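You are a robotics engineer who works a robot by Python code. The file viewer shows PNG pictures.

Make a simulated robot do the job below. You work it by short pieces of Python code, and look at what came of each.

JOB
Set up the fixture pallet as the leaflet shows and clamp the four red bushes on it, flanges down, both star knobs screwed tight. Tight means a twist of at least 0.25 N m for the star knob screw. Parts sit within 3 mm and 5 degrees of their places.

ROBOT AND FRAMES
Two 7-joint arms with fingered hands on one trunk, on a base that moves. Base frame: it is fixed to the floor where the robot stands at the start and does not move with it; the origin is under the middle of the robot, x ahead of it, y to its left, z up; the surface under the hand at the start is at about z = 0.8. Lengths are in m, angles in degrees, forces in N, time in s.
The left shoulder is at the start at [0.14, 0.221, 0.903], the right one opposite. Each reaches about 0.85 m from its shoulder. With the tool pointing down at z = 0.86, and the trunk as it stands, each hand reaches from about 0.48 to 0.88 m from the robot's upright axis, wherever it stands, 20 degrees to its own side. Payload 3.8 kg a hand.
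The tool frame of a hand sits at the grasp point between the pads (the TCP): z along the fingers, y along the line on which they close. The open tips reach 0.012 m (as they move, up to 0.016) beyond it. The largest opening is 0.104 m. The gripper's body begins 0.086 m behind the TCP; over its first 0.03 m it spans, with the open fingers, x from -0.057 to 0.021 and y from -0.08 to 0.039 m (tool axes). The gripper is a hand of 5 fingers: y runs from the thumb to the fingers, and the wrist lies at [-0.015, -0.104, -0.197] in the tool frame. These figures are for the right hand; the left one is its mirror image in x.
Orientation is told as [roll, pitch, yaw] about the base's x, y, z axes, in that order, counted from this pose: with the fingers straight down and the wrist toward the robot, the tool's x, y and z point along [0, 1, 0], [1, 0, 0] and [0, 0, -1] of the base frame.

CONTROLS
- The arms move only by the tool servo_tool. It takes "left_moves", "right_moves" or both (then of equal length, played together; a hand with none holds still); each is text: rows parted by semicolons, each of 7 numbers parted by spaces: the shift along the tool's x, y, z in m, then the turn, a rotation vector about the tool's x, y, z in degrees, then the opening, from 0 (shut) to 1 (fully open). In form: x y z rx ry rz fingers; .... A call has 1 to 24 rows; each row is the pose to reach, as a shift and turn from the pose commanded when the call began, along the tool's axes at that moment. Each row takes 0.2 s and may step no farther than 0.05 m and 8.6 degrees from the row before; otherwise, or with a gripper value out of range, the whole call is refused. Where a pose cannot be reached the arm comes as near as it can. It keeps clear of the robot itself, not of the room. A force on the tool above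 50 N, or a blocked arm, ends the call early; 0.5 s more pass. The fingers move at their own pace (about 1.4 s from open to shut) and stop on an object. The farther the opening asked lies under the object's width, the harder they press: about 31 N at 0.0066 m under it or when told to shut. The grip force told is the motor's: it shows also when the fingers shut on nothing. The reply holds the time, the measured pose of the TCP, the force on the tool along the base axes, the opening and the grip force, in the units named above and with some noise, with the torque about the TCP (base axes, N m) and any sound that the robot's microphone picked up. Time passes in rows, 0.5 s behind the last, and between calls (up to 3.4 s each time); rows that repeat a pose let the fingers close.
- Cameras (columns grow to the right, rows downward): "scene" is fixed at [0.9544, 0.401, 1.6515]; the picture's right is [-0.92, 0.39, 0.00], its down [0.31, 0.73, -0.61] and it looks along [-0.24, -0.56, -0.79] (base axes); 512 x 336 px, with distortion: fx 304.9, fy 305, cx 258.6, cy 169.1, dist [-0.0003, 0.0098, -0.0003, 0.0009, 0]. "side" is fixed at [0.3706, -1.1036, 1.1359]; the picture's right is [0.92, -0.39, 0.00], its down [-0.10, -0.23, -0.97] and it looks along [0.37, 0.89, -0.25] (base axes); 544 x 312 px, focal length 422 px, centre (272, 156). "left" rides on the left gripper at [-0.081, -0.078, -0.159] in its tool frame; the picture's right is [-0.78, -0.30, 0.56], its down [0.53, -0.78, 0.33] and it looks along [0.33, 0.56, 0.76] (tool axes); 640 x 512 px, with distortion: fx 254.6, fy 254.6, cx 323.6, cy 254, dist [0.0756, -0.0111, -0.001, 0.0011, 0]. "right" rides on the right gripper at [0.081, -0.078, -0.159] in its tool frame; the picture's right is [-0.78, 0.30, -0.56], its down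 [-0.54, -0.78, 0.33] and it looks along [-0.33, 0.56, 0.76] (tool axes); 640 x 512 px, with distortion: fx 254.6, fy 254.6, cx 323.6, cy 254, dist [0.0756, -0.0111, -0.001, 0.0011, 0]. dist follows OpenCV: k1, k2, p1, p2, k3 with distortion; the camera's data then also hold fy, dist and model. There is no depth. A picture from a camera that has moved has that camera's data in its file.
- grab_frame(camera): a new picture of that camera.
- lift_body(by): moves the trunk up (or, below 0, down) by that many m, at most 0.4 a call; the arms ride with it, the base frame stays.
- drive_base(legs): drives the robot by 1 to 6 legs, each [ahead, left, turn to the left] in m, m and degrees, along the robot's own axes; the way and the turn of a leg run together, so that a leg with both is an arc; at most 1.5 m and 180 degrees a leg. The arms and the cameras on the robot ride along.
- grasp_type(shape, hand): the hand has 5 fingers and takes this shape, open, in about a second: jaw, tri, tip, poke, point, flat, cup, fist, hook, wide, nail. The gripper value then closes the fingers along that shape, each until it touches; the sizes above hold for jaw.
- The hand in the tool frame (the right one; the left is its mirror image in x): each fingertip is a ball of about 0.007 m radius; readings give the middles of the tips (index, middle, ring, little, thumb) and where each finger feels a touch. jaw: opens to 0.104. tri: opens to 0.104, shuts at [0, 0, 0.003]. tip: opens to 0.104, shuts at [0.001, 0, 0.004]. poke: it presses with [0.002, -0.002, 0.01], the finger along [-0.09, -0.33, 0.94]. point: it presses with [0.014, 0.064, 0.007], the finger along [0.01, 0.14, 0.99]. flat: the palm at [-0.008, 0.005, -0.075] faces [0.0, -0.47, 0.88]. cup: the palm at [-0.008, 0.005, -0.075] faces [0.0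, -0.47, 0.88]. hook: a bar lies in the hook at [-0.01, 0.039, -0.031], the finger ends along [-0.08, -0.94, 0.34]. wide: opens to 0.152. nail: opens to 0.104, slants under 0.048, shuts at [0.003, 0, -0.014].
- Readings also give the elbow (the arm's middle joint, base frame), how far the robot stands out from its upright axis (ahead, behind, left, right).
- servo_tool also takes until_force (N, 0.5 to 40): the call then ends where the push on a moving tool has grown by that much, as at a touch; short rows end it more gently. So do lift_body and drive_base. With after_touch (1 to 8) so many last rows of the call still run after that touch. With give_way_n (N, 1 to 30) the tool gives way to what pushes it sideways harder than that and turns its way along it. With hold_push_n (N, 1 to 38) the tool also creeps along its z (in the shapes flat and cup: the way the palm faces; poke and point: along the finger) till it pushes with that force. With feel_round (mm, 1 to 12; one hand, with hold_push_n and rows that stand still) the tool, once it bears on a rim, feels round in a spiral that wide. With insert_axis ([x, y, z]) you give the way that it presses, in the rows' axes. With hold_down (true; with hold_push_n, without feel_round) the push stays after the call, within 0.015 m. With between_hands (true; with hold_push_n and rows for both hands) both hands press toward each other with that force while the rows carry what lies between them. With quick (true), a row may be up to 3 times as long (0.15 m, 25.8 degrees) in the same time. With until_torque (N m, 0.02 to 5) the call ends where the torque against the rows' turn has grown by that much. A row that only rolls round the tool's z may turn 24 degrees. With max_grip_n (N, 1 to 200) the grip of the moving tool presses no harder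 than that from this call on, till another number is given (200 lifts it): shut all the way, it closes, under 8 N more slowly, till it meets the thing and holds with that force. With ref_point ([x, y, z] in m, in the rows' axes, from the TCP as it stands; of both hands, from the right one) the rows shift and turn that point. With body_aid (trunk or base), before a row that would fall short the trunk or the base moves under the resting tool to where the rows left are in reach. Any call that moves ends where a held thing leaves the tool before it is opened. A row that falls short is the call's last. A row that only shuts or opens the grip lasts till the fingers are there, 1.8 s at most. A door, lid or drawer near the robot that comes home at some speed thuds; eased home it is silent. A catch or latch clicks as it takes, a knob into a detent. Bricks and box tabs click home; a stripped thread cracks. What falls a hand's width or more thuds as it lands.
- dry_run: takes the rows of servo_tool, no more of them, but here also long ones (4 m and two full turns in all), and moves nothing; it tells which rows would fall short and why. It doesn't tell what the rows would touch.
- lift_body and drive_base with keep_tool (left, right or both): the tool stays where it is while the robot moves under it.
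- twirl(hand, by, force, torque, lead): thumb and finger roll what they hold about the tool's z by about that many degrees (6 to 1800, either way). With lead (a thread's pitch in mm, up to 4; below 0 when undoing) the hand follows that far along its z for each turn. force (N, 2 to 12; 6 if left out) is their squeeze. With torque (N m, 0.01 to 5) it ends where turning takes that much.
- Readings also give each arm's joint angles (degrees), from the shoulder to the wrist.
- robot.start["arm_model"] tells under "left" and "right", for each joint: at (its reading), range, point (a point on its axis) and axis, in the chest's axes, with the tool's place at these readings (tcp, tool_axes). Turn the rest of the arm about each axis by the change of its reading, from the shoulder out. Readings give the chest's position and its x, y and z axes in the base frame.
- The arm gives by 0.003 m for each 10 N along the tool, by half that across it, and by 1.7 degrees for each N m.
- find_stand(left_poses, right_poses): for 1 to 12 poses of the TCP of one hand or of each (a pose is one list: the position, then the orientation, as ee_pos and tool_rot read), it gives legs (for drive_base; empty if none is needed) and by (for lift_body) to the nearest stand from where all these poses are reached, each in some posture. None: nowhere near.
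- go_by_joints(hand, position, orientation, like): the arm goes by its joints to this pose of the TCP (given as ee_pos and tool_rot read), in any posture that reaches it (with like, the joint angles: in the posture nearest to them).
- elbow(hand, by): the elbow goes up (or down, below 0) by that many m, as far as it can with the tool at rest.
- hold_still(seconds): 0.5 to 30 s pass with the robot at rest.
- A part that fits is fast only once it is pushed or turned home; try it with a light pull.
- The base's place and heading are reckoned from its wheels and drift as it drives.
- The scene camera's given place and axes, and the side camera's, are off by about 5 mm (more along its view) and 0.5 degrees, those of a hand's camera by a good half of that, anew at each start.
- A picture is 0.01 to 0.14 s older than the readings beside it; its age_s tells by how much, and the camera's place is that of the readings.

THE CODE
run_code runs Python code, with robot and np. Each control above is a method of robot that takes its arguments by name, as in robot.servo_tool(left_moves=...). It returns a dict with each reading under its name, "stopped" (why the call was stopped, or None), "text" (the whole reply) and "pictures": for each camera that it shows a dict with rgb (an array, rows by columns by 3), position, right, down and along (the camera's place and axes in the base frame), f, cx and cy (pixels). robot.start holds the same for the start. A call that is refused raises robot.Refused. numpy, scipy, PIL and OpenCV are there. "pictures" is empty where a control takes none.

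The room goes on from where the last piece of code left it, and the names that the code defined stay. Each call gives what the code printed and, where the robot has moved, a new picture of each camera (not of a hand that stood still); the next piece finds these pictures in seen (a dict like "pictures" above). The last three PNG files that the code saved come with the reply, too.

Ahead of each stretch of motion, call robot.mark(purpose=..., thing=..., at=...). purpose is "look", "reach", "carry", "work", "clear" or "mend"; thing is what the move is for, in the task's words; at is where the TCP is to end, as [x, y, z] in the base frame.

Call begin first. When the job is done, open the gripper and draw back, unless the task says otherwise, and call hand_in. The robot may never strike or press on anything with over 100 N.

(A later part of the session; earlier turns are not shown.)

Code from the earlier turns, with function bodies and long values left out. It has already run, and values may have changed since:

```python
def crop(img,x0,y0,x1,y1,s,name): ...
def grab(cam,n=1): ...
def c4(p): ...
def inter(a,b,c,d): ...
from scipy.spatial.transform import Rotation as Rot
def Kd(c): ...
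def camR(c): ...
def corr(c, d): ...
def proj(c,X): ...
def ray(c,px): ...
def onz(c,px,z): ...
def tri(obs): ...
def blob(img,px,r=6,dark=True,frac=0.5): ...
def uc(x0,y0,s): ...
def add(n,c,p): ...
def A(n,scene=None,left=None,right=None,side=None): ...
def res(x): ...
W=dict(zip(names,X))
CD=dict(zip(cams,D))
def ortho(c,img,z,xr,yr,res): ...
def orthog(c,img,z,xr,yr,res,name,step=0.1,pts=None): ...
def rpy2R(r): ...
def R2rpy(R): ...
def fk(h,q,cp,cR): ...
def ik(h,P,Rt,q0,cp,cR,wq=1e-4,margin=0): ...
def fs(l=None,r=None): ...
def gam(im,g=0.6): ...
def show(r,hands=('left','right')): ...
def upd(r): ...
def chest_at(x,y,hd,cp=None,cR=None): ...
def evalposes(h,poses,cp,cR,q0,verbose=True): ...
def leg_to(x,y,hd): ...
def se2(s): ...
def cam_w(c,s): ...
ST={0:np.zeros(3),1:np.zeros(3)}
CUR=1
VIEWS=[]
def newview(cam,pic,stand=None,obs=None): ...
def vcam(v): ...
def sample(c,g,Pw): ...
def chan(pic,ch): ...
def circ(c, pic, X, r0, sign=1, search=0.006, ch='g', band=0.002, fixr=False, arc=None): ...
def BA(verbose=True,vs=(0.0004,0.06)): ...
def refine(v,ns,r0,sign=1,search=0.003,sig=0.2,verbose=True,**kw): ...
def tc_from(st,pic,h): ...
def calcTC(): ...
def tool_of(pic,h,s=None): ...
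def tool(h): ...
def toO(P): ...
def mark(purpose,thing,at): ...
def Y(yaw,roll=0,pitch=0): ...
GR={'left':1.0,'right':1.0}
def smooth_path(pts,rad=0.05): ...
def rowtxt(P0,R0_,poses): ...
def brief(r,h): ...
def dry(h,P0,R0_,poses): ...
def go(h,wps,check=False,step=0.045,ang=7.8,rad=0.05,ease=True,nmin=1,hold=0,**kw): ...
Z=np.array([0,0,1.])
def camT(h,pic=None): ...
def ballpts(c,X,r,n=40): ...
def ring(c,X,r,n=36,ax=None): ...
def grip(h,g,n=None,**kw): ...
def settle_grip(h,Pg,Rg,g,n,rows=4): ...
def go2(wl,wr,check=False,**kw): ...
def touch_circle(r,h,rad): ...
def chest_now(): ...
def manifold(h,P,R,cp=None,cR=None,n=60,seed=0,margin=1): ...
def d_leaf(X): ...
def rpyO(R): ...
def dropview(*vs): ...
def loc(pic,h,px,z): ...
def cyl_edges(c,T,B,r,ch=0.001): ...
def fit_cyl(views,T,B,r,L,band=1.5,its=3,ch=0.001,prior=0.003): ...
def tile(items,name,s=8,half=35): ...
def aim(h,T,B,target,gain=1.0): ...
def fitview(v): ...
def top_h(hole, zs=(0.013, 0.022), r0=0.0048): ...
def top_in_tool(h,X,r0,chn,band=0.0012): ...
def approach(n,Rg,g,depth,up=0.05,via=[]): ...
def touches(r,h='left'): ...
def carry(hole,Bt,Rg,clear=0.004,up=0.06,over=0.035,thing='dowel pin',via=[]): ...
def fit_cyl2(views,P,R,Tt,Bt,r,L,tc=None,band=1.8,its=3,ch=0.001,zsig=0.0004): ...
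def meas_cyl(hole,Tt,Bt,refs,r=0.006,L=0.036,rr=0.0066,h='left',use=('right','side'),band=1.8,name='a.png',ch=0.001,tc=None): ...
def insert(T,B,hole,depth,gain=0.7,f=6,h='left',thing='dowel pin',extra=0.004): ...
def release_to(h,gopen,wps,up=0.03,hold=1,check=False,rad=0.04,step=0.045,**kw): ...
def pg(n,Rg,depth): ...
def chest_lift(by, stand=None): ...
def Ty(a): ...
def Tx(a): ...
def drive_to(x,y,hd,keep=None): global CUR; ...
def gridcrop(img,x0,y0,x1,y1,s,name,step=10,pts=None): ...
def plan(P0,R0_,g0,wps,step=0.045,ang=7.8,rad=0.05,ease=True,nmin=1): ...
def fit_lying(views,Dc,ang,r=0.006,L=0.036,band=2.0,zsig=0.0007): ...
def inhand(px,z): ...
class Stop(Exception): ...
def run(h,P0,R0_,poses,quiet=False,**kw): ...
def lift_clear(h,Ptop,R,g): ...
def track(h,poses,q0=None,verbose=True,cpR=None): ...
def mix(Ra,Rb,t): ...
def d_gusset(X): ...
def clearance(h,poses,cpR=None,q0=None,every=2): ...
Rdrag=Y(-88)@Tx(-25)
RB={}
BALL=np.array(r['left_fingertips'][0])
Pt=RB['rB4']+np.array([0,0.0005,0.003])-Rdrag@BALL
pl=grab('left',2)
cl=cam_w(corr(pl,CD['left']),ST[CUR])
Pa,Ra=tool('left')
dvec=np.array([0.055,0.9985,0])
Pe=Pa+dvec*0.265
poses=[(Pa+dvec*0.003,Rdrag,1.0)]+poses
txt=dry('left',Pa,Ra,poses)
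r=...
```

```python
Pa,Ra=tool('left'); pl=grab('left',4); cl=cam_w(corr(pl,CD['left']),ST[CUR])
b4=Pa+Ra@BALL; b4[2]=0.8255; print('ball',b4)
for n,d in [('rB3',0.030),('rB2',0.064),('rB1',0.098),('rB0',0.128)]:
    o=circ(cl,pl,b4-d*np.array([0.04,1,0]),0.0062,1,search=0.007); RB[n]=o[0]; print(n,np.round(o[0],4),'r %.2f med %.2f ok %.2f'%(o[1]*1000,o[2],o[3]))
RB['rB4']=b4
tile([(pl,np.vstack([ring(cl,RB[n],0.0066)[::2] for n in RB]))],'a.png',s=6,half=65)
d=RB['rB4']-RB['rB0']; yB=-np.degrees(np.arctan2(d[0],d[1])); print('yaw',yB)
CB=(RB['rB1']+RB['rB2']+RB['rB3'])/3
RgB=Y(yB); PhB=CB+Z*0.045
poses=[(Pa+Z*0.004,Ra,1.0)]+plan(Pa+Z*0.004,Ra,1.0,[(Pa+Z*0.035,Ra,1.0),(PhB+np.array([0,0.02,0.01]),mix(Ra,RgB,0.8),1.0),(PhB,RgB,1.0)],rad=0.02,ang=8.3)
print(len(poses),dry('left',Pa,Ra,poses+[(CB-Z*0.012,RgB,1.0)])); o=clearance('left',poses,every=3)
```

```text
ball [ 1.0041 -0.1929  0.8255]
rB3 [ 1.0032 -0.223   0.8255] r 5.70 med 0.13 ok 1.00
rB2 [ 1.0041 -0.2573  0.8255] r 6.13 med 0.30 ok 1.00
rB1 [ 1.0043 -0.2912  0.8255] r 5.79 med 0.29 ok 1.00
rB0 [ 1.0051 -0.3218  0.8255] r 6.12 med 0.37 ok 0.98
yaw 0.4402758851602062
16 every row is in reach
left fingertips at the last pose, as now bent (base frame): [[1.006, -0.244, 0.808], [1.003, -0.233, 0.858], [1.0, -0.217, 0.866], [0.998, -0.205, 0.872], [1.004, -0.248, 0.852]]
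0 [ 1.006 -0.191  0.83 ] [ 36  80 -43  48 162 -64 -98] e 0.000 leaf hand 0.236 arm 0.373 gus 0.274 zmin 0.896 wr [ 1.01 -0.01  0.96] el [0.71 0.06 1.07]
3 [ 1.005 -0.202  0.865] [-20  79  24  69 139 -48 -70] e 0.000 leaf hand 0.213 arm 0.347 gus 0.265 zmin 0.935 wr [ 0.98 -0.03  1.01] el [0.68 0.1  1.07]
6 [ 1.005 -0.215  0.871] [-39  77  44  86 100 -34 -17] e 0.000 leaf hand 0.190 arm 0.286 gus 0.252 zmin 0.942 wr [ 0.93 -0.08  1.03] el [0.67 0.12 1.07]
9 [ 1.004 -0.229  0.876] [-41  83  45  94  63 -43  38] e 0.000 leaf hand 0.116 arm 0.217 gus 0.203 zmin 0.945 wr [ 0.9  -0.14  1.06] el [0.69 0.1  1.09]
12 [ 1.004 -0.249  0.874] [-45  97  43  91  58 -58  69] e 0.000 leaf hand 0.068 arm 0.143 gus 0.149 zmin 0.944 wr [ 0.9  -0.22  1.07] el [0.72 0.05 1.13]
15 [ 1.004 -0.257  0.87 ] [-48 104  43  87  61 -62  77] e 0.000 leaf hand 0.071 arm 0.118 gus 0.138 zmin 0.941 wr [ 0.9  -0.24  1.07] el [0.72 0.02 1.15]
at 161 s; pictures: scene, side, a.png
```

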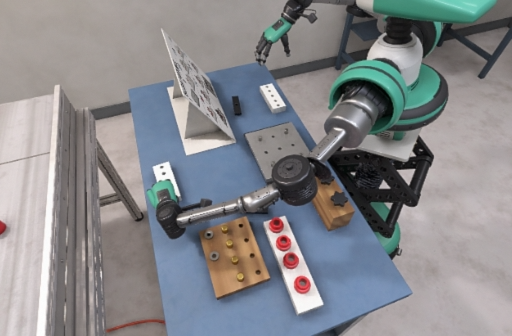

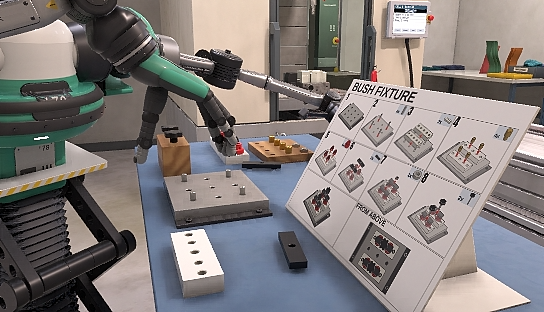

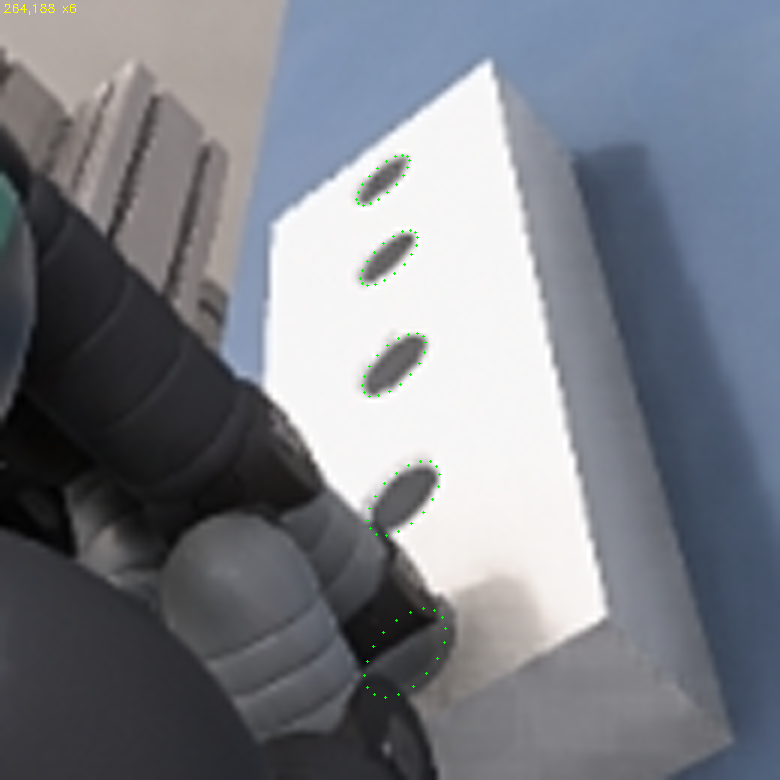

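```python
yB=0.6; RgB=Y(yB); PhB=CB+Z*0.034
poses=[(Pa+Z*0.004,Ra,1.0)]+plan(Pa+Z*0.004,Ra,1.0,[(Pa+Z*0.03,Ra,1.0),(PhB+np.array([0,0.022,0.002]),mix(Ra,RgB,0.8),1.0),(PhB,RgB,1.0)],rad=0.015,ang=8.3)
mark('reach','rail',PhB)
r=run('left',Pa,Ra,poses)
Pa,Ra=tool('left')
if Pa[2]>0.853:
    r=upd(robot.grasp_type(shape='jaw',hand='left')); GR['left']=1.0; brief(r,'left')
```

```text
t=164.9 stop=None P=[ 1.0027 -0.256   0.8562] rpy=[-0.1  0.2  0.5] F=[0.0, 0.4, 0.0] T=[-0.02, -0.01, 0.0] gap=0.0001 gf=0.0 q=[-47.9, 104.4, 40.5, 87.1, 61.0, -59.6, 78.6] elb=[0.7242, 0.0323, 1.1486]
   | left joints allow a turn about the tool's z of: [100.0, -80.0]
t=165.8 stop=None P=[ 1.0026 -0.256   0.8561] rpy=[-0.1  0.2  0.4] F=[0.0, -1.0, 0.3] T=[0.0, 0.0, -0.01] gap=0.0964 gf=0.0 q=[-47.9, 104.4, 40.5, 87.0, 61.0, -59.6, 78.5] elb=[0.7242, 0.0323, 1.1486]
at 166 s; pictures: scene, left, side
```

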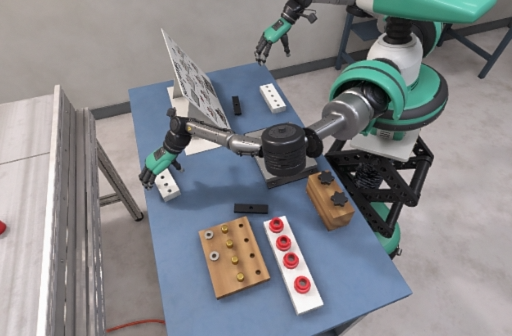

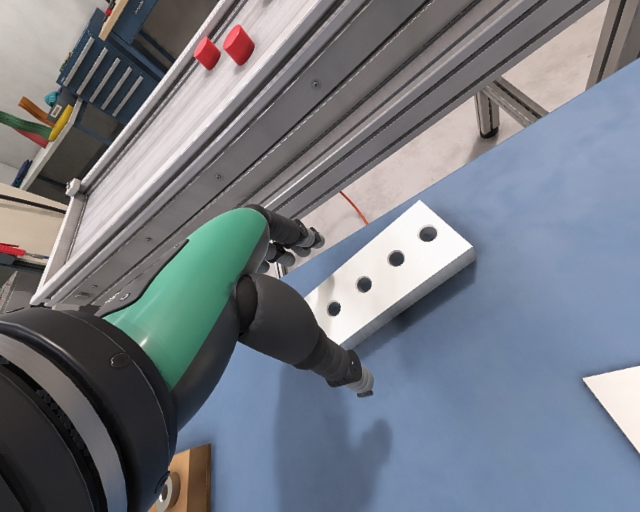

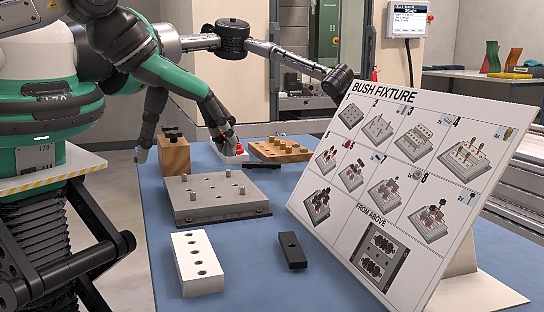

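```python
OFFS=np.array([-0.064,-0.034,0,0.034,0.064])
def rail_fit(c,pic,C,yaw,idx=range(5),search=0.005,r0=0.0064,verbose=True,name='a.png',half=70,s=6):
    # rail holes on the plane z=C[2]; u = direction of +y turned by yaw
    u=np.array([-np.sin(np.radians(yaw)),np.cos(np.radians(yaw)),0]); pts=[];ss=[];al=[]
    for i in idx:
        o=circ(c,pic,C+u*OFFS[i],r0,1,search=search)
        if o is None: print(i,'none'); continue
        good=o[2]<0.2 and o[3]>0.8
        if verbose: print(i,np.round(o[0],4),'r %.2f med %.2f ok %.2f'%(o[1]*1000,o[2],o[3]),good)
        al.append(ring(c,o[0],o[1])[::2])
        if good: pts.append(o[0]); ss.append(OFFS[i])
    pts=np.array(pts); ss=np.array(ss); A_=np.c_[np.ones(len(ss)),ss]; co=np.linalg.lstsq(A_,pts,rcond=None)[0]
    yw=np.degrees(np.arctan2(-co[1,0],co[1,1])); print('centre',np.round(co[0],4),'yaw %.2f scale %.4f'%(yw,np.linalg.norm(co[1])),'res',np.round(abs(A_@co-pts).max()*1000,2))
    if name: tile([(pic,np.vstack(al))],name,s=s,half=half)
    return co[0],yw,np.linalg.norm(co[1])
pr=grab('right',4); cr=cam_w(corr(pr,CD['right']),ST[CUR])
CA,yA,sA=rail_fit(cr,pr,W['rA2'].copy(),-3.7)
pl=grab('left',4); cl=cam_w(corr(pl,CD['left']),ST[CUR])
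CB,yB,sB=rail_fit(cl,pl,CB.copy(),0.6,idx=[0,1,2,3],name='b.png',half=80)
print(tool('right'))
```

```text
0 [ 0.4886 -0.5795  0.8254] r 6.42 med 0.10 ok 1.00 True
1 [ 0.4907 -0.5497  0.8254] r 6.50 med 0.11 ok 1.00 True
2 [ 0.4928 -0.5157  0.8254] r 6.62 med 0.17 ok 1.00 True
3 [ 0.4952 -0.4816  0.8254] r 6.30 med 0.09 ok 1.00 True
4 [ 0.4971 -0.4517  0.8254] r 6.59 med 0.13 ok 1.00 True
centre [ 0.4929 -0.5156  0.8254] yaw -3.82 scale 1.0019 res 0.1
0 [ 0.9993 -0.3213  0.8255] r 6.95 med 0.37 ok 0.92 False
1 [ 1.0046 -0.294   0.8255] r 6.12 med 0.36 ok 0.85 False
2 [ 1.0029 -0.2639  0.8255] r 6.05 med 0.45 ok 0.96 False
3 [ 0.9967 -0.2153  0.8255] r 7.89 med 0.25 ok 0.67 False
Traceback (most recent call last):
  File "code108", line 20, in <module>
    CB,yB,sB=rail_fit(cl,pl,CB.copy(),0.6,idx=[0,1,2,3],name='b.png',half=80)
             ~~~~~~~~^^^^^^^^^^^^^^^^^^^^^^^^^^^^^^^^^^^^^^^^^^^^^^^^^^^^^^^^
  File "code108", line 14, in rail_fit
    yw=np.degrees(np.arctan2(-co[1,0],co[1,1])); print('centre',np.round(co[0],4),'yaw %.2f scale %.4f'%(yw,np.linalg.norm(co[1])),'res',np.round(abs(A_@co-pts).max()*1000,2))
                              ~~^^^^^
IndexError: too many indices for array: array is 1-dimensional, but 2 were indexed
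at 166 s; pictures: a.png
```

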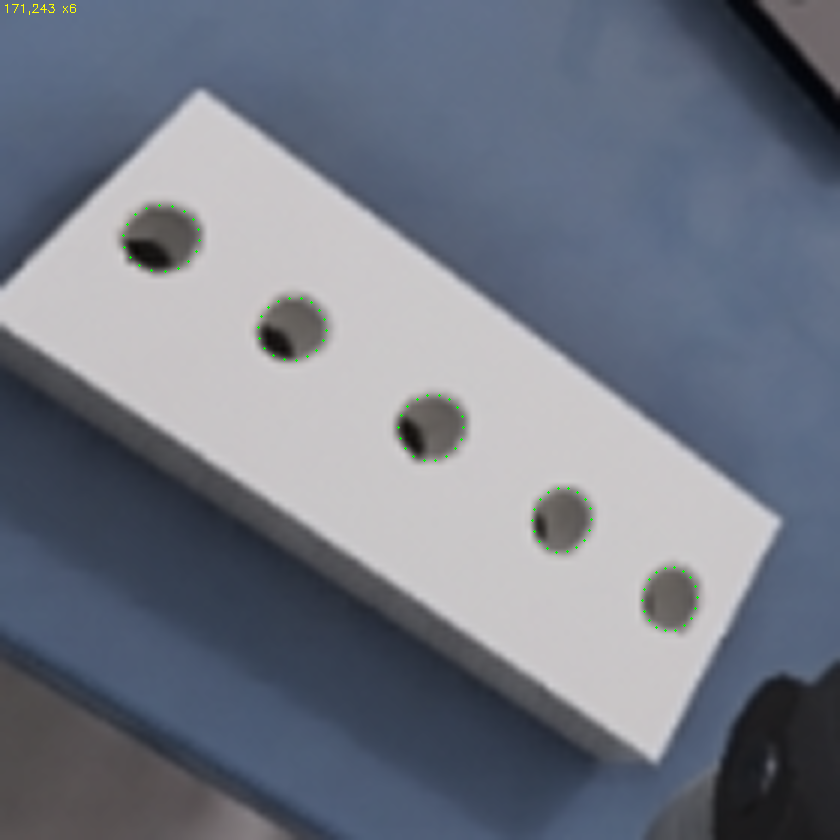

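```python
for uv in [(428,233),(396,258),(364,284),(334,309)]:
    print(np.round(onz(cl,np.array(uv,float),0.8255),4))
psc=grab('scene',3); c0=vcam(VIEWS[0])
tile([(pl,np.vstack([ring(cl,RB[n],0.0066)[::2] for n in RB]))],'a.png',s=5,half=90)
tile([(psc,np.vstack([ring(c0,RB[n],0.0066)[::6] for n in RB]))],'b.png',s=14,half=30)
```

```text
[[ 1.0218 -0.3402  0.8255]]
[[ 1.0174 -0.3102  0.8255]]
[[ 1.012  -0.2767  0.8255]]
[[ 1.006  -0.2423  0.8255]]
at 166 s; pictures: a.png, b.png
```

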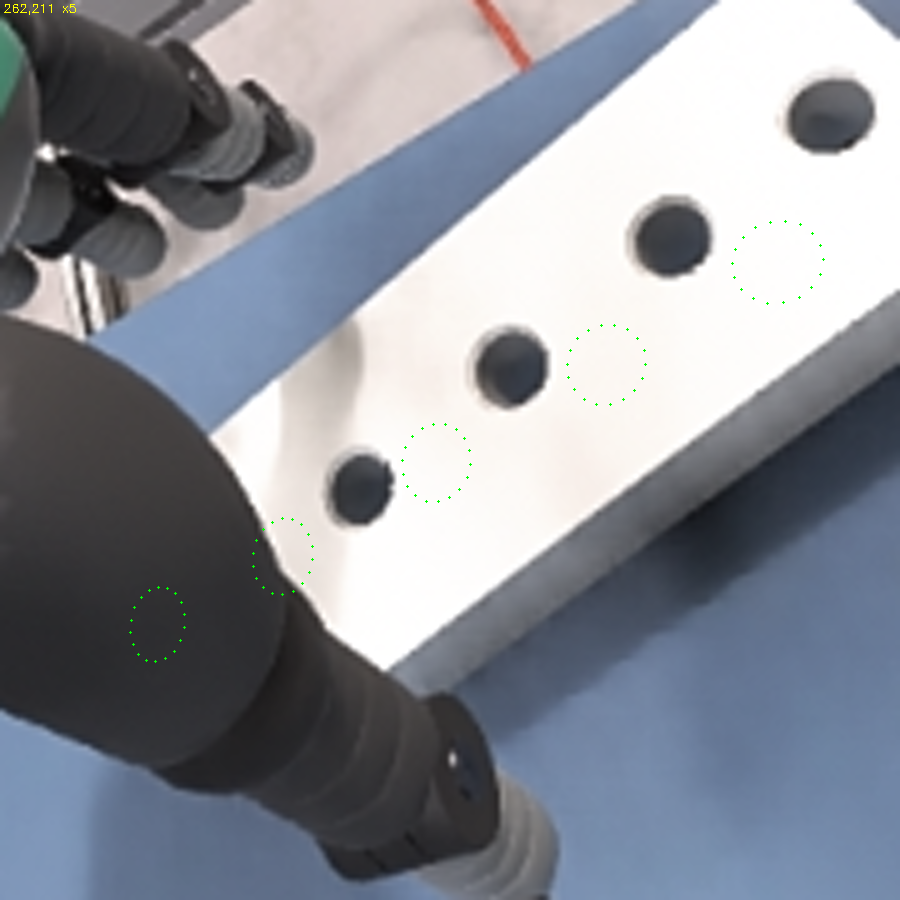

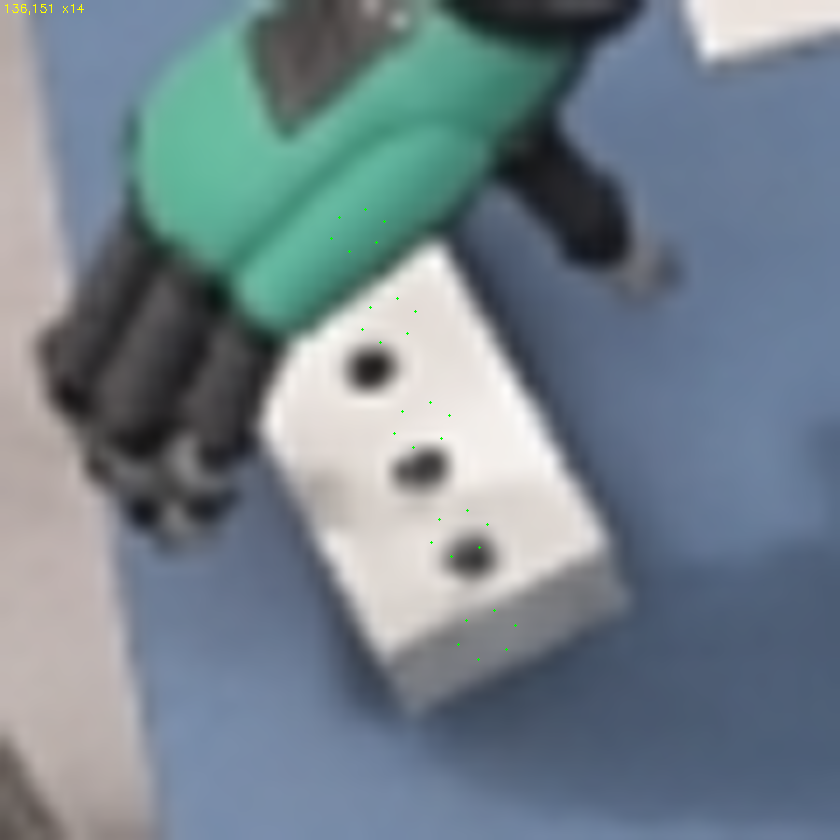

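```python
CB,yB,sB=rail_fit(cl,pl,np.array([1.012,-0.2767,0.8255]),9,idx=[0,1,2,3],name='b.png',half=80)
print('table edge',[np.round(onz(cl,np.array(uv,float),0.80),3) for uv in [(640,58),(500,147),(330,248)]])
Pr,Rr=tool('right')
RgA=Y(yA); PgA=np.array([CA[0],CA[1],0.8195])
row2=(W['h20']+W['h22'])/2; d=W['h20']-W['h22']; yP=-np.degrees(np.arctan2(d[0],d[1])); print(row2,yP,np.linalg.norm(d))
PtA=row2+Z*(0.0195+0.022)
poses=plan(Pr,Rr,1.0,[(PgA+Z*0.05,RgA,0.85),(PgA,RgA,0.75)])+plan(PgA,RgA,0,[(PgA+Z*0.075,RgA,0),(np.array([0.60,-0.27,0.895]),Y(yP),0),(PtA+Z*0.02,Y(yP),0),(PtA,Y(yP),0)])
print(len(poses),dry('right',Pr,Rr,poses)); o=clearance('right',poses,every=3)
```

```text
0 [ 1.0215 -0.3397  0.8255] r 6.31 med 0.05 ok 1.00 True
1 [ 1.017  -0.31    0.8255] r 6.18 med 0.05 ok 1.00 True
2 [ 1.0117 -0.2764  0.8255] r 6.61 med 0.11 ok 1.00 True
3 [ 1.0066 -0.2423  0.8255] r 6.16 med 0.09 ok 1.00 True
centre [ 1.0118 -0.2762  0.8255] yaw 8.74 scale 1.0053 res 0.22
table edge [array([[ 1.066, -0.505,  0.8  ]]), array([[ 1.068, -0.421,  0.8  ]]), array([[ 1.081, -0.25 ,  0.8  ]])]
[ 0.646  -0.2376  0.8274] -3.5710462477131846 0.12783769874500261
19 every row is in reach
right fingertips at the last pose, as now bent (base frame): [[0.707, -0.222, 0.866], [0.708, -0.239, 0.865], [0.707, -0.256, 0.869], [0.704, -0.271, 0.888], [0.59, -0.223, 0.867]]
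0 [ 0.484 -0.527  0.97 ] [ 89  43 -70 116  80 -69  13] e 0.000 leaf hand 0.277 arm 0.463 gus 0.327 zmin 1.040 wr [ 0.38 -0.55  1.17] el [ 0.07 -0.6   1.08]
3 [ 0.492 -0.516  0.858] [ 78  42 -78 117  60 -60  25] e 0.000 leaf hand 0.224 arm 0.403 gus 0.312 zmin 0.928 wr [ 0.39 -0.52  1.06] el [ 0.07 -0.6   1.04]
6 [ 0.493 -0.516  0.82 ] [ 75  41 -81 115  55 -57  25] e 0.000 leaf hand 0.205 arm 0.384 gus 0.320 zmin 0.890 wr [ 0.39 -0.52  1.02] el [ 0.07 -0.59  1.02]
9 [ 0.513 -0.47   0.895] [ 82  35 -77 119  59 -67  33] e 0.000 leaf hand 0.219 arm 0.406 gus 0.283 zmin 0.965 wr [ 0.41 -0.48  1.09] el [ 0.1  -0.6   1.05]
12 [ 0.564 -0.353  0.895] [ 83  14 -82 116  49 -76  49] e 0.000 leaf hand 0.180 arm 0.368 gus 0.239 zmin 0.965 wr [ 0.46 -0.36  1.09] el [ 0.21 -0.57  1.04]
15 [ 0.624 -0.253  0.892] [ 83  -8 -85 101  45 -79  56] e 0.000 leaf hand 0.145 arm 0.328 gus 0.218 zmin 0.962 wr [ 0.52 -0.26  1.09] el [ 0.3  -0.5   1.04]
18 [ 0.646 -0.238  0.869] [ 82 -13 -88  94  43 -75  56] e 0.000 leaf hand 0.123 arm 0.304 gus 0.214 zmin 0.939 wr [ 0.54 -0.25  1.07] el [ 0.31 -0.48  1.03]
at 166 s; pictures: scene, side, b.png
```

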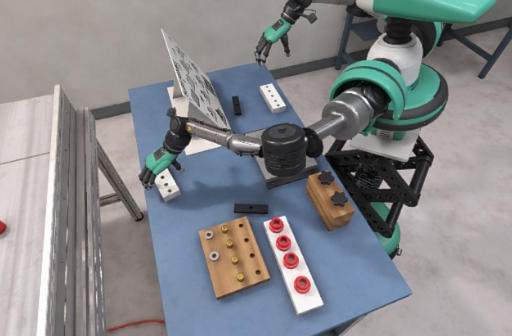

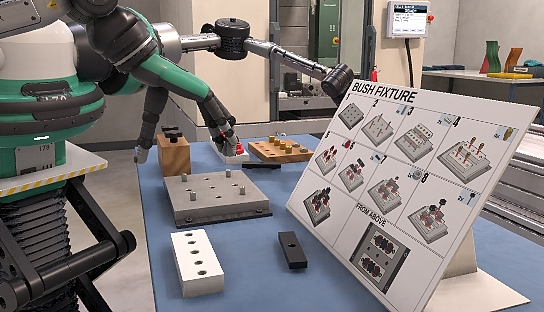

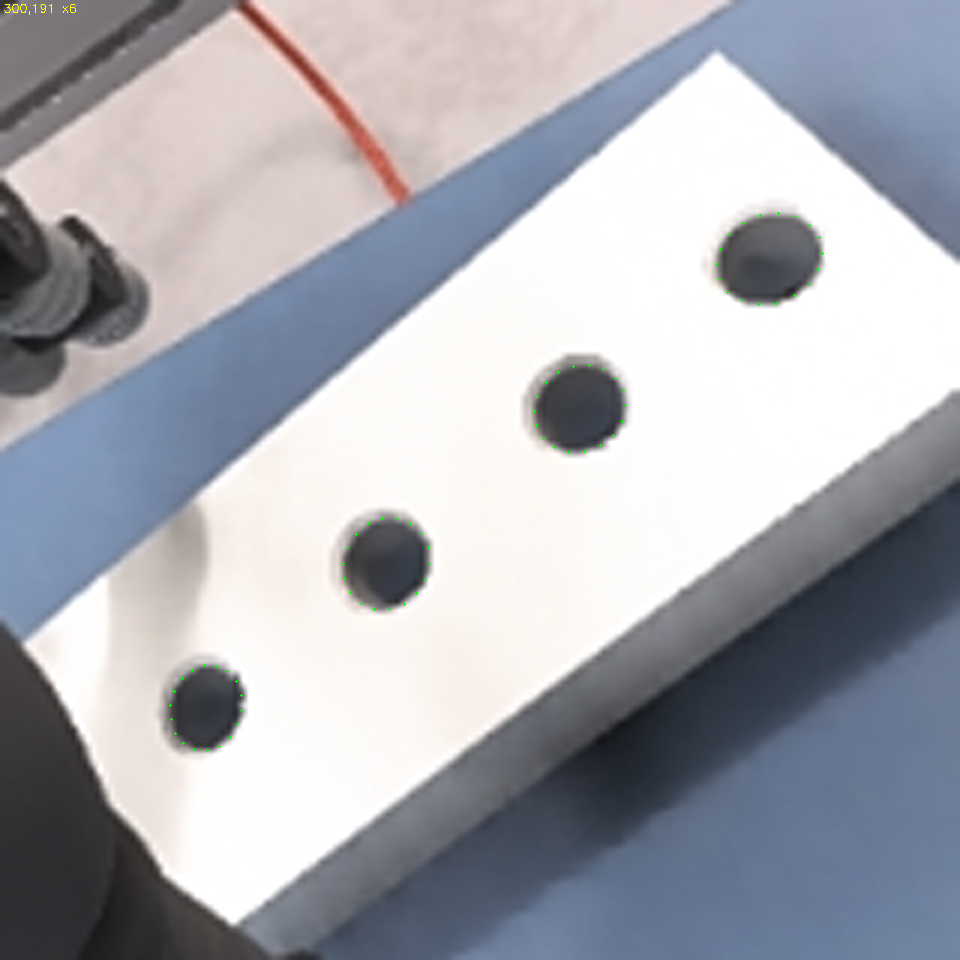

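```python
PgA=np.array([CA[0],CA[1],0.8235])
mark('reach','rail',PgA)
r=go('right',[(PgA+Z*0.05,RgA,0.85),(PgA,RgA,0.74)],step=0.04,max_grip_n=15)
Pr,Rr=tool('right'); print(np.round((Pr-PgA)*1000,1), r['right_fingertips'])
r=run('right',Pr,Rr,[(PgA,RgA,0.0)]*4,max_grip_n=15)
print(r['right_fingertips'])
```

```text
t=167.8 stop=None P=[ 0.4917 -0.5146  0.8216] rpy=[ 0.   0.1 -3.6] F=[-0.3, 0.9, -0.1] T=[0.01, -0.01, -0.01] gap=0.0747 gf=0.2 q=[75.3, 41.5, -80.7, 115.2, 56.2, -56.8, 24.3] elb=[0.0703, -0.5901, 1.026]
   | right joints allow a turn about the tool's z of: [140.0, -190.0]
[-1.2  1.1 -1.9] [[0.0069, 0.043, 0.0038], [-0.011, 0.0435, 0.0042], [-0.0271, 0.0454, 0.0007], [-0.0419, 0.0444, -0.0128], [-0.0001, -0.0403, 0.0039]]
t=169.2 stop=None P=[ 0.4933 -0.5167  0.8246] rpy=[-0.1 -0.  -3.7] F=[0.9, -0.2, 0.0] T=[0.0, -0.01, -0.01] gap=0.0535 gf=0.1 q=[75.4, 41.4, -80.5, 115.2, 55.9, -57.0, 24.6] elb=[0.0758, -0.5894, 1.0266]
   | left_mean force: [-0.27, 0.03, 0.0]
   | right_mean force: [-0.03, -0.17, 0.07]
   | right_touch: [[0.0055, 0.0249, 0.004], -, [-0.0271, 0.0247, -0.0002], -, [-0.0001, -0.031, 0.0029]]
   | right joints allow a turn about the tool's z of: [140.0, -190.0]
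[[0.0061, 0.0312, 0.0038], [-0.0116, 0.0325, 0.0038], [-0.0266, 0.0296, -0.0005], [-0.0429, 0.0426, -0.0116], [-0.0001, -0.0372, 0.0026]]
at 169 s; pictures: scene, right, side
```

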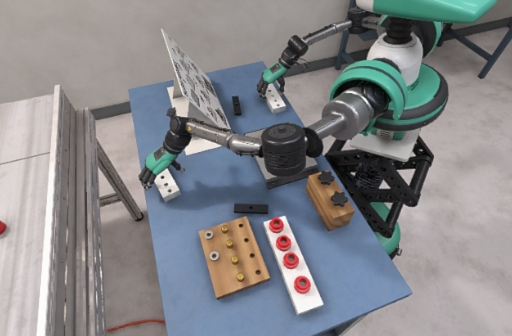

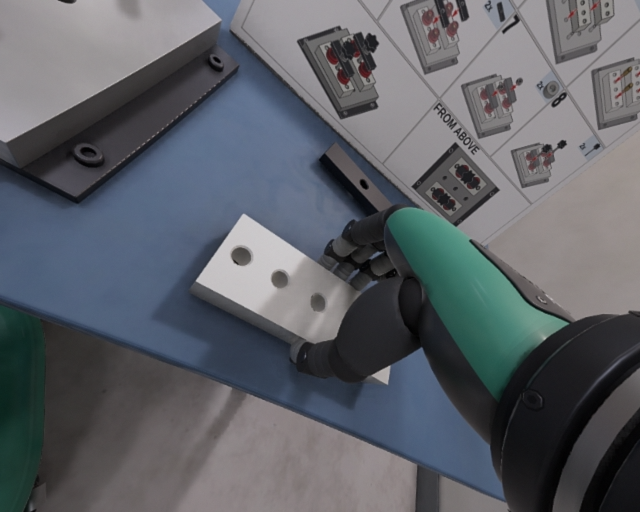

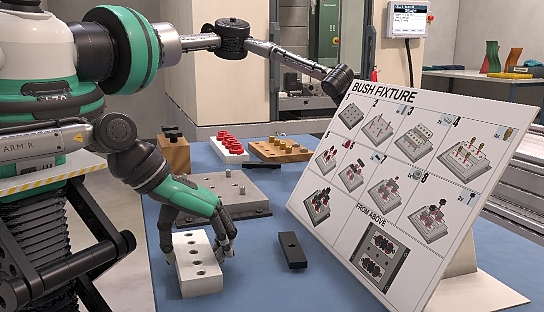

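```python
r=robot.grab_frame(camera='right'); print(r['text'][:900])
pr=grab('right',4); cr=cam_w(corr(pr,CD['right']),ST[CUR])
CA2,yA2,sA2=rail_fit(cr,pr,CA.copy(),yA,idx=[2,3,4],half=70)
Pr,Rr=tool('right'); print('in tool',np.round(Rr.T@(CA2-Pr)*1000,1))
```

```text
taken
2 [ 0.4907 -0.5151  0.8254] r 6.45 med 0.13 ok 1.00 True
3 [ 0.4933 -0.4813  0.8254] r 6.15 med 0.09 ok 0.98 True
4 [ 0.4955 -0.4516  0.8254] r 6.30 med 0.05 ok 1.00 True
centre [ 0.4907 -0.5151  0.8254] yaw -4.25 scale 0.9948 res 0.03
in tool [ 1.5 -2.7 -0.8]
at 169 s; pictures: a.png
```

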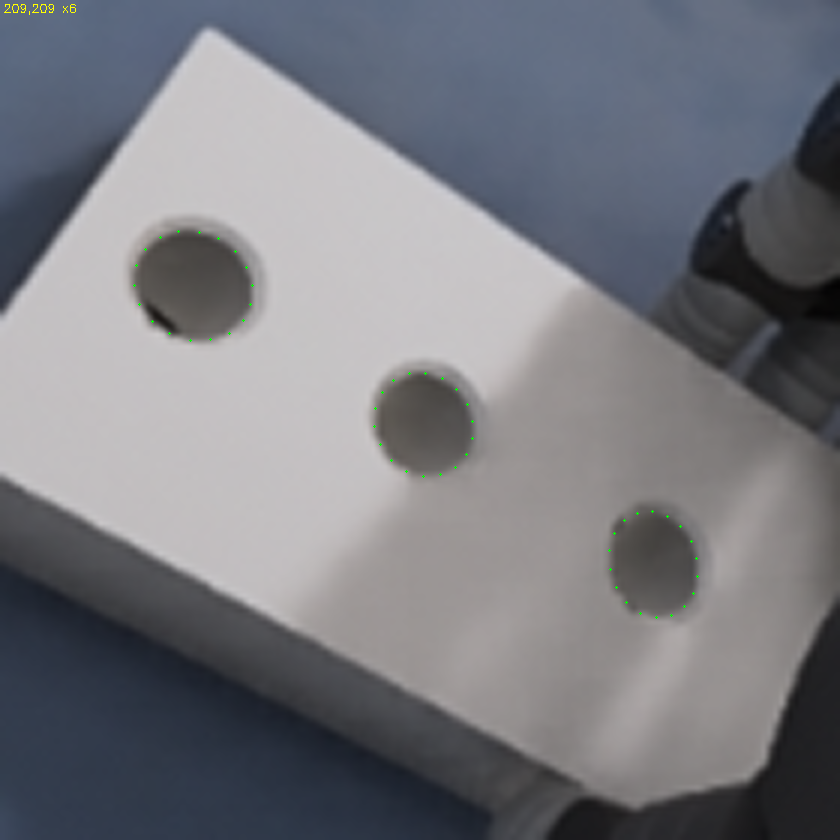

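```python
Ct=Rr.T@(CA2-Pr); dyaw=yA2-R2rpy(Rr)[2]; print(dyaw)
RtA=Y(yP-dyaw); PtA=row2+Z*(0.018+0.005+0.025)-RtA@Ct
mark('carry','rail',PtA)
r=run('right',Pr,Rr,[(Pr,Rr,0),(Pr+Z*0.002,Rr,0),(Pr+Z*0.007,Rr,0),(Pr+Z*0.014,Rr,0)],max_grip_n=15)
print(r['right_fingertips'])
if r['right_gripper_force']>10 and r['right_finger_gap']>0.045:
    P1,R1=tool('right')
    r=go('right',[(P1*[1,1,0]+np.array([0.005,0.02,0.89]),Rr,0),(np.array([0.605,-0.28,0.895]),RtA,0),(PtA+Z*0.015,RtA,0),(PtA,RtA,0)],step=0.04,rad=0.04)
```

```text
-0.5088545967161937
t=170.4 stop=None P=[ 0.493  -0.5144  0.8386] rpy=[-0.1 -0.1 -3.9] F=[0.1, 0.8, -2.7] T=[0.0, 0.02, 0.03] gap=0.0486 gf=15.2 q=[76.4, 41.4, -79.5, 116.0, 57.2, -58.4, 24.8] elb=[0.0756, -0.5911, 1.0296]
   | right_touch: [[0.006, 0.0258, 0.0037], [-0.0108, 0.0254, 0.0035], [-0.0281, 0.0247, 0.0002], -, [0.0002, -0.0302, 0.0033]]
   | right joints allow a turn about the tool's z of: [140.0, -190.0]
[[0.0056, 0.03, 0.0038], [-0.0109, 0.0302, 0.004], [-0.0278, 0.0305, -0.0002], [-0.043, 0.0386, -0.0125], [0.0014, -0.0346, 0.0025]]
t=173.4 stop=None P=[ 0.6468 -0.24    0.8747] rpy=[ 0.3 -0.  -2.9] F=[-0.3, -0.8, -2.1] T=[0.03, 0.0, 0.03] gap=0.0478 gf=15.1 q=[85.4, -12.6, -88.8, 93.9, 46.1, -73.1, 56.4] elb=[0.3214, -0.4787, 1.0502]
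   | right_touch: [[0.0058, 0.0255, 0.0038], [-0.0109, 0.0249, 0.0046], [-0.0269, 0.0251, -0.0002], -, [-0.0006, -0.0308, 0.003]]
   | right joints allow a turn about the tool's z of: [30.0, -90.0]
at 173 s; pictures: scene, right, side
```

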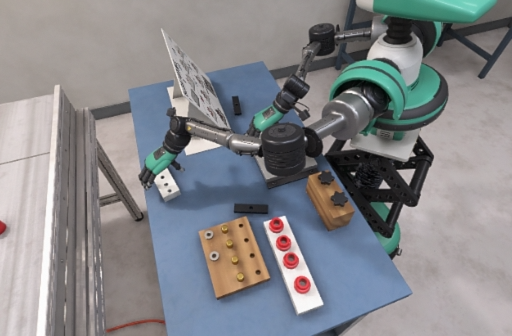

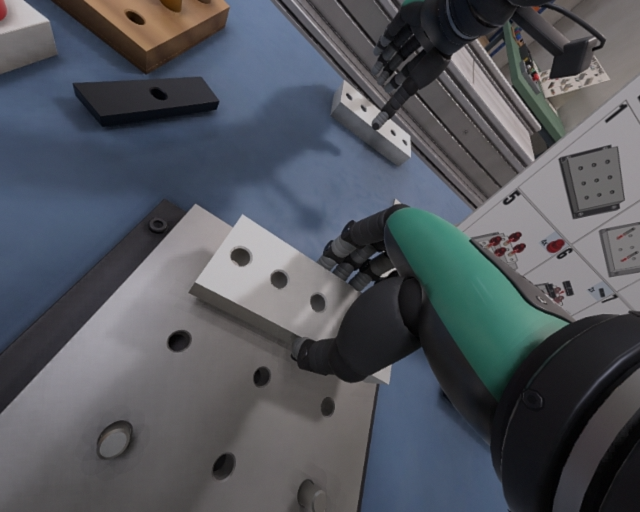

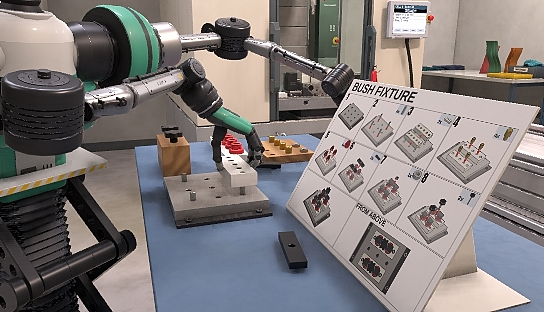

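```python
def regview(h,refs,r0=0.0066,search=0.004,n=4,verbose=True):
    p=grab(h,n); v=newview(h,p); refine(v,refs,r0,search=search,verbose=verbose); fitview(v); c=vcam(v)
    P,R=tool_of(p,h); ct_=camT(h); Rv=camR(c)@camR(ct_).T; Pv=c['position']-Rv@ct_['position']
    print('obs',list(v['obs']),'res px',[np.round(proj(c,W[k])[0]-v['obs'][k],2).tolist() for k in v['obs']],'dP',np.round((Pv-P)*1000,1),'dR',np.round(np.degrees(Rot.from_matrix(Rv@R.T).as_rotvec()),2))
    return v,c,p,P,R,Pv,Rv
v,c,p,P,R,Pv,Rv=regview('right',['h10','h11','h12','h01'])
Cn,yn,sn=rail_fit(c,p,Pv+Rv@Ct,yP,idx=[2,3,4],half=70,search=0.003)
print('in tool',np.round(Rv.T@(Cn-Pv)*1000,2),'off',np.round((Cn-row2)*1000,2),'dyaw',yn-yP)
```

```text
right h10 [-1.92 -0.98] r 6.90 med 0.09 ok 1.00 True
right h11 [-1.78 -0.9 ] r 6.48 med 0.15 ok 1.00 False
right h12 [-2.12 -1.06] r 6.98 med 0.09 ok 1.00 True
right h01 [-1.76 -0.72] r 6.19 med 0.06 ok 1.00 True
obs ['h10', 'h12', 'h01'] res px [[0.03, -0.1], [-0.21, -0.29], [0.1, 0.2]] dP [1.8 1.  0.4] dR [ 0.05 -0.07  0.06]
2 [ 0.6459 -0.2372  0.8759] r 6.54 med 0.09 ok 1.00 True
3 [ 0.6477 -0.2034  0.8759] r 6.12 med 0.10 ok 1.00 True
4 [ 0.6493 -0.1737  0.8759] r 6.21 med 0.05 ok 1.00 True
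centre [ 0.6459 -0.2372  0.8759] yaw -3.01 scale 0.9943 res 0.06
in tool [ 1.68 -2.78 -0.79] off [-0.12  0.42 48.51] dyaw 0.5621511879670078
at 173 s; pictures: a.png
```

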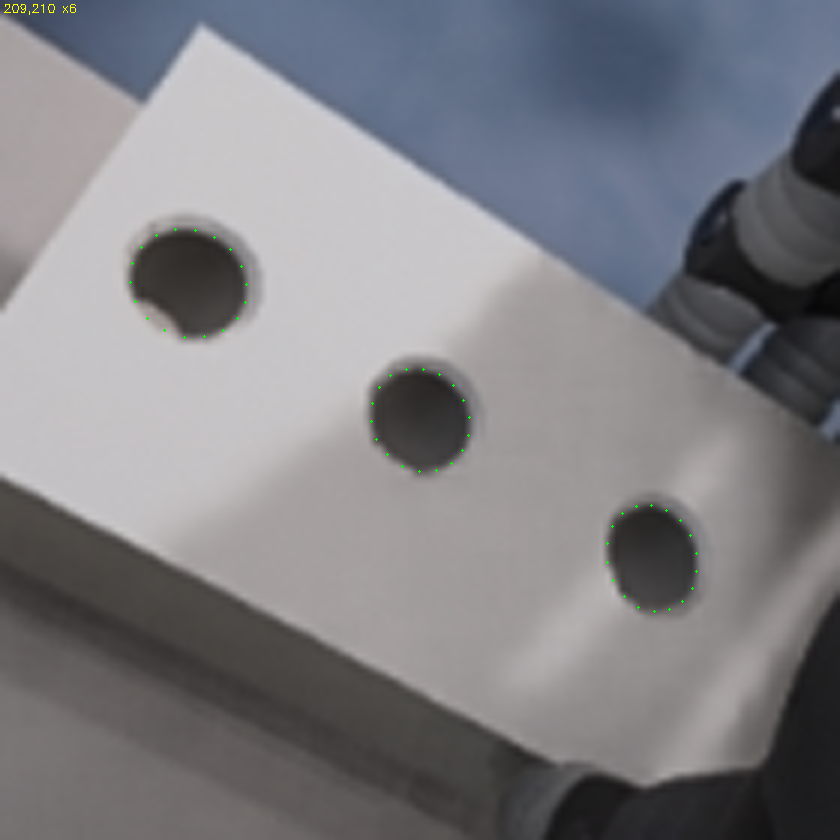

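```python
def Rz(a): return Rot.from_euler('z',a,degrees=True).as_matrix()
Cm=Cn+np.array([0.0004,-0.0004,0])
dR=Rz(yP-yn)@Rot.align_vectors([-Z],[Rv[:,2]])[0].as_matrix()
# tool pose (raw frame) at which the rail is seated
Pseat=P+(row2+Z*0.025-Cm)+ (dR@(Pv-Cm)-(Pv-Cm)); Rseat=dR@R
print(Pseat,R2rpy(Rseat))
mark('work','rail',Pseat)
zs=[0.021,0.0195,0.018,0.016,0.014,0.011,0.008,0.005,0.002,0.0,-0.002,-0.004]
r=run('right',P,R,[(Pseat+Z*z,Rseat,0) for z in zs],until_force=7)
P2,R2=tool('right'); print(np.round((P2-Pseat)*1000,1))
```

```text
[ 0.6465 -0.24    0.8512] [-0.0497  0.0639 -3.4465]
t=176.4 stop=stopped in row 12 (right hand): the force on the tool changed by as much as was asked; the commanded pose now lies on the row's line, as far along as the tool got P=[ 0.6486 -0.2398  0.8538] rpy=[-0.2  0.2 -3.4] F=[-1.3, -0.8, -0.8] T=[0.02, 0.02, -0.01] gap=0.0411 gf=14.9 q=[83.5, -12.9, -91.1, 92.6, 43.7, -71.9, 57.2] elb=[0.3204, -0.4772, 1.0385]
   | right_touch: [[0.0067, 0.0259, 0.0037], [-0.0114, 0.0245, 0.0046], [-0.0277, 0.0253, 0.0005], -, [0.0, -0.0307, 0.0028]]
   | right joints allow a turn about the tool's z of: [30.0, -90.0]
   | stopped in row 12 (right hand): the force on the tool changed by as much as was asked; the commanded pose now lies on the row's line, as far along as the tool got
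[2.1 0.3 2.6]
at 176 s; pictures: scene, right, side
```

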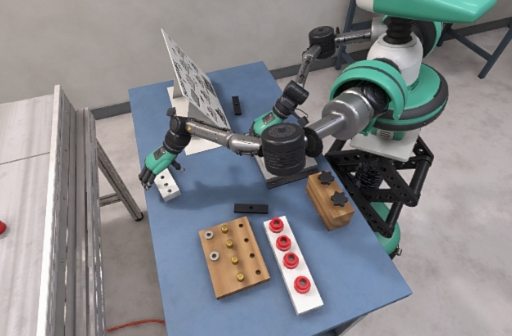

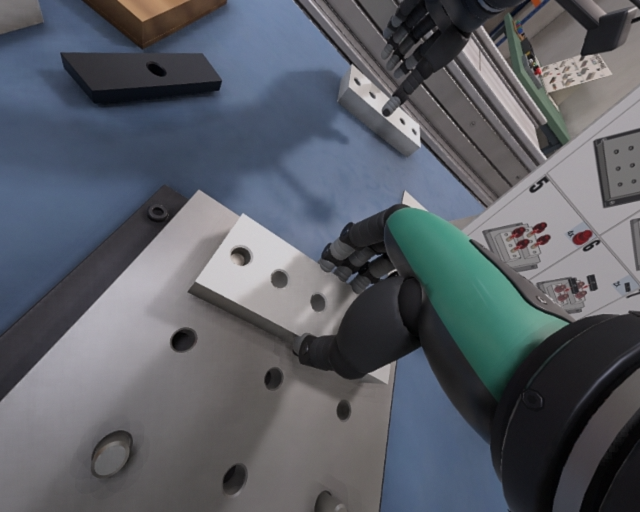

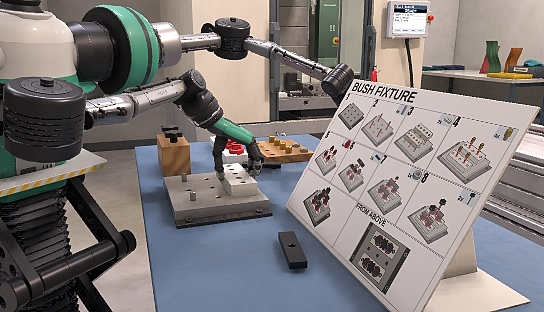

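```python
dropview(v)
def railbox(C,yaw,L=0.078,w=0.028,h=0.025):
    u=Rz(yaw)@[0,1,0]; n_=Rz(yaw)@[1,0,0]; c_=[C+a*L*u+b*w*n_ for a,b in[(-1,-1),(-1,1),(1,1),(1,-1)]]; pts=[]
    for k in range(4):
        for t in np.linspace(0,1,10,endpoint=False):
            X=c_[k]+(c_[(k+1)%4]-c_[k])*t; pts+=[X,X-Z*h]
    return np.array(pts)
psd=grab('side',4); cs=vcam(VIEWS[1])
tile([(psd,proj(cs,railbox(row2+Z*0.025,yP)))],'b.png',s=14,half=32)
v,c,p,P,R,Pv,Rv=regview('right',['h10','h11','h12','h01'])
Cn,yn,sn=rail_fit(c,p,Pv+Rv@Ct,yP,idx=[2,3,4],half=70,search=0.003)
print('in tool',np.round(Rv.T@(Cn-Pv)*1000,2),'off',np.round((Cn-row2)*1000,2),'dyaw',yn-yP); dropview(v)
```

```text
right h10 [-0.8  -0.82] r 7.10 med 0.10 ok 1.00 True
right h11 [-0.88 -1.5 ] r 6.93 med 0.11 ok 1.00 True
right h12 [-0.9 -1.8] r 6.93 med 0.09 ok 1.00 True
right h01 [-0.57 -1.41] r 6.62 med 0.22 ok 1.00 False
obs ['h10', 'h11', 'h12'] res px [[0.11, 0.06], [-0.23, -0.13], [-0.03, -0.01]] dP [ 0.9  0.8 -1.1] dR [ 0.06 -0.04  0.02]
2 [ 0.647  -0.2372  0.8534] r 6.48 med 0.08 ok 1.00 True
3 [ 0.6492 -0.2034  0.8534] r 6.19 med 0.09 ok 1.00 True
4 [ 0.651  -0.1736  0.8534] r 6.31 med 0.08 ok 0.90 True
centre [ 0.647  -0.2372  0.8534] yaw -3.68 scale 0.9971 res 0.03
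in tool [ 1.59 -2.64 -0.79] off [ 0.92  0.37 26.07] dyaw -0.1095878547285305
at 176 s; pictures: b.png, a.png
```

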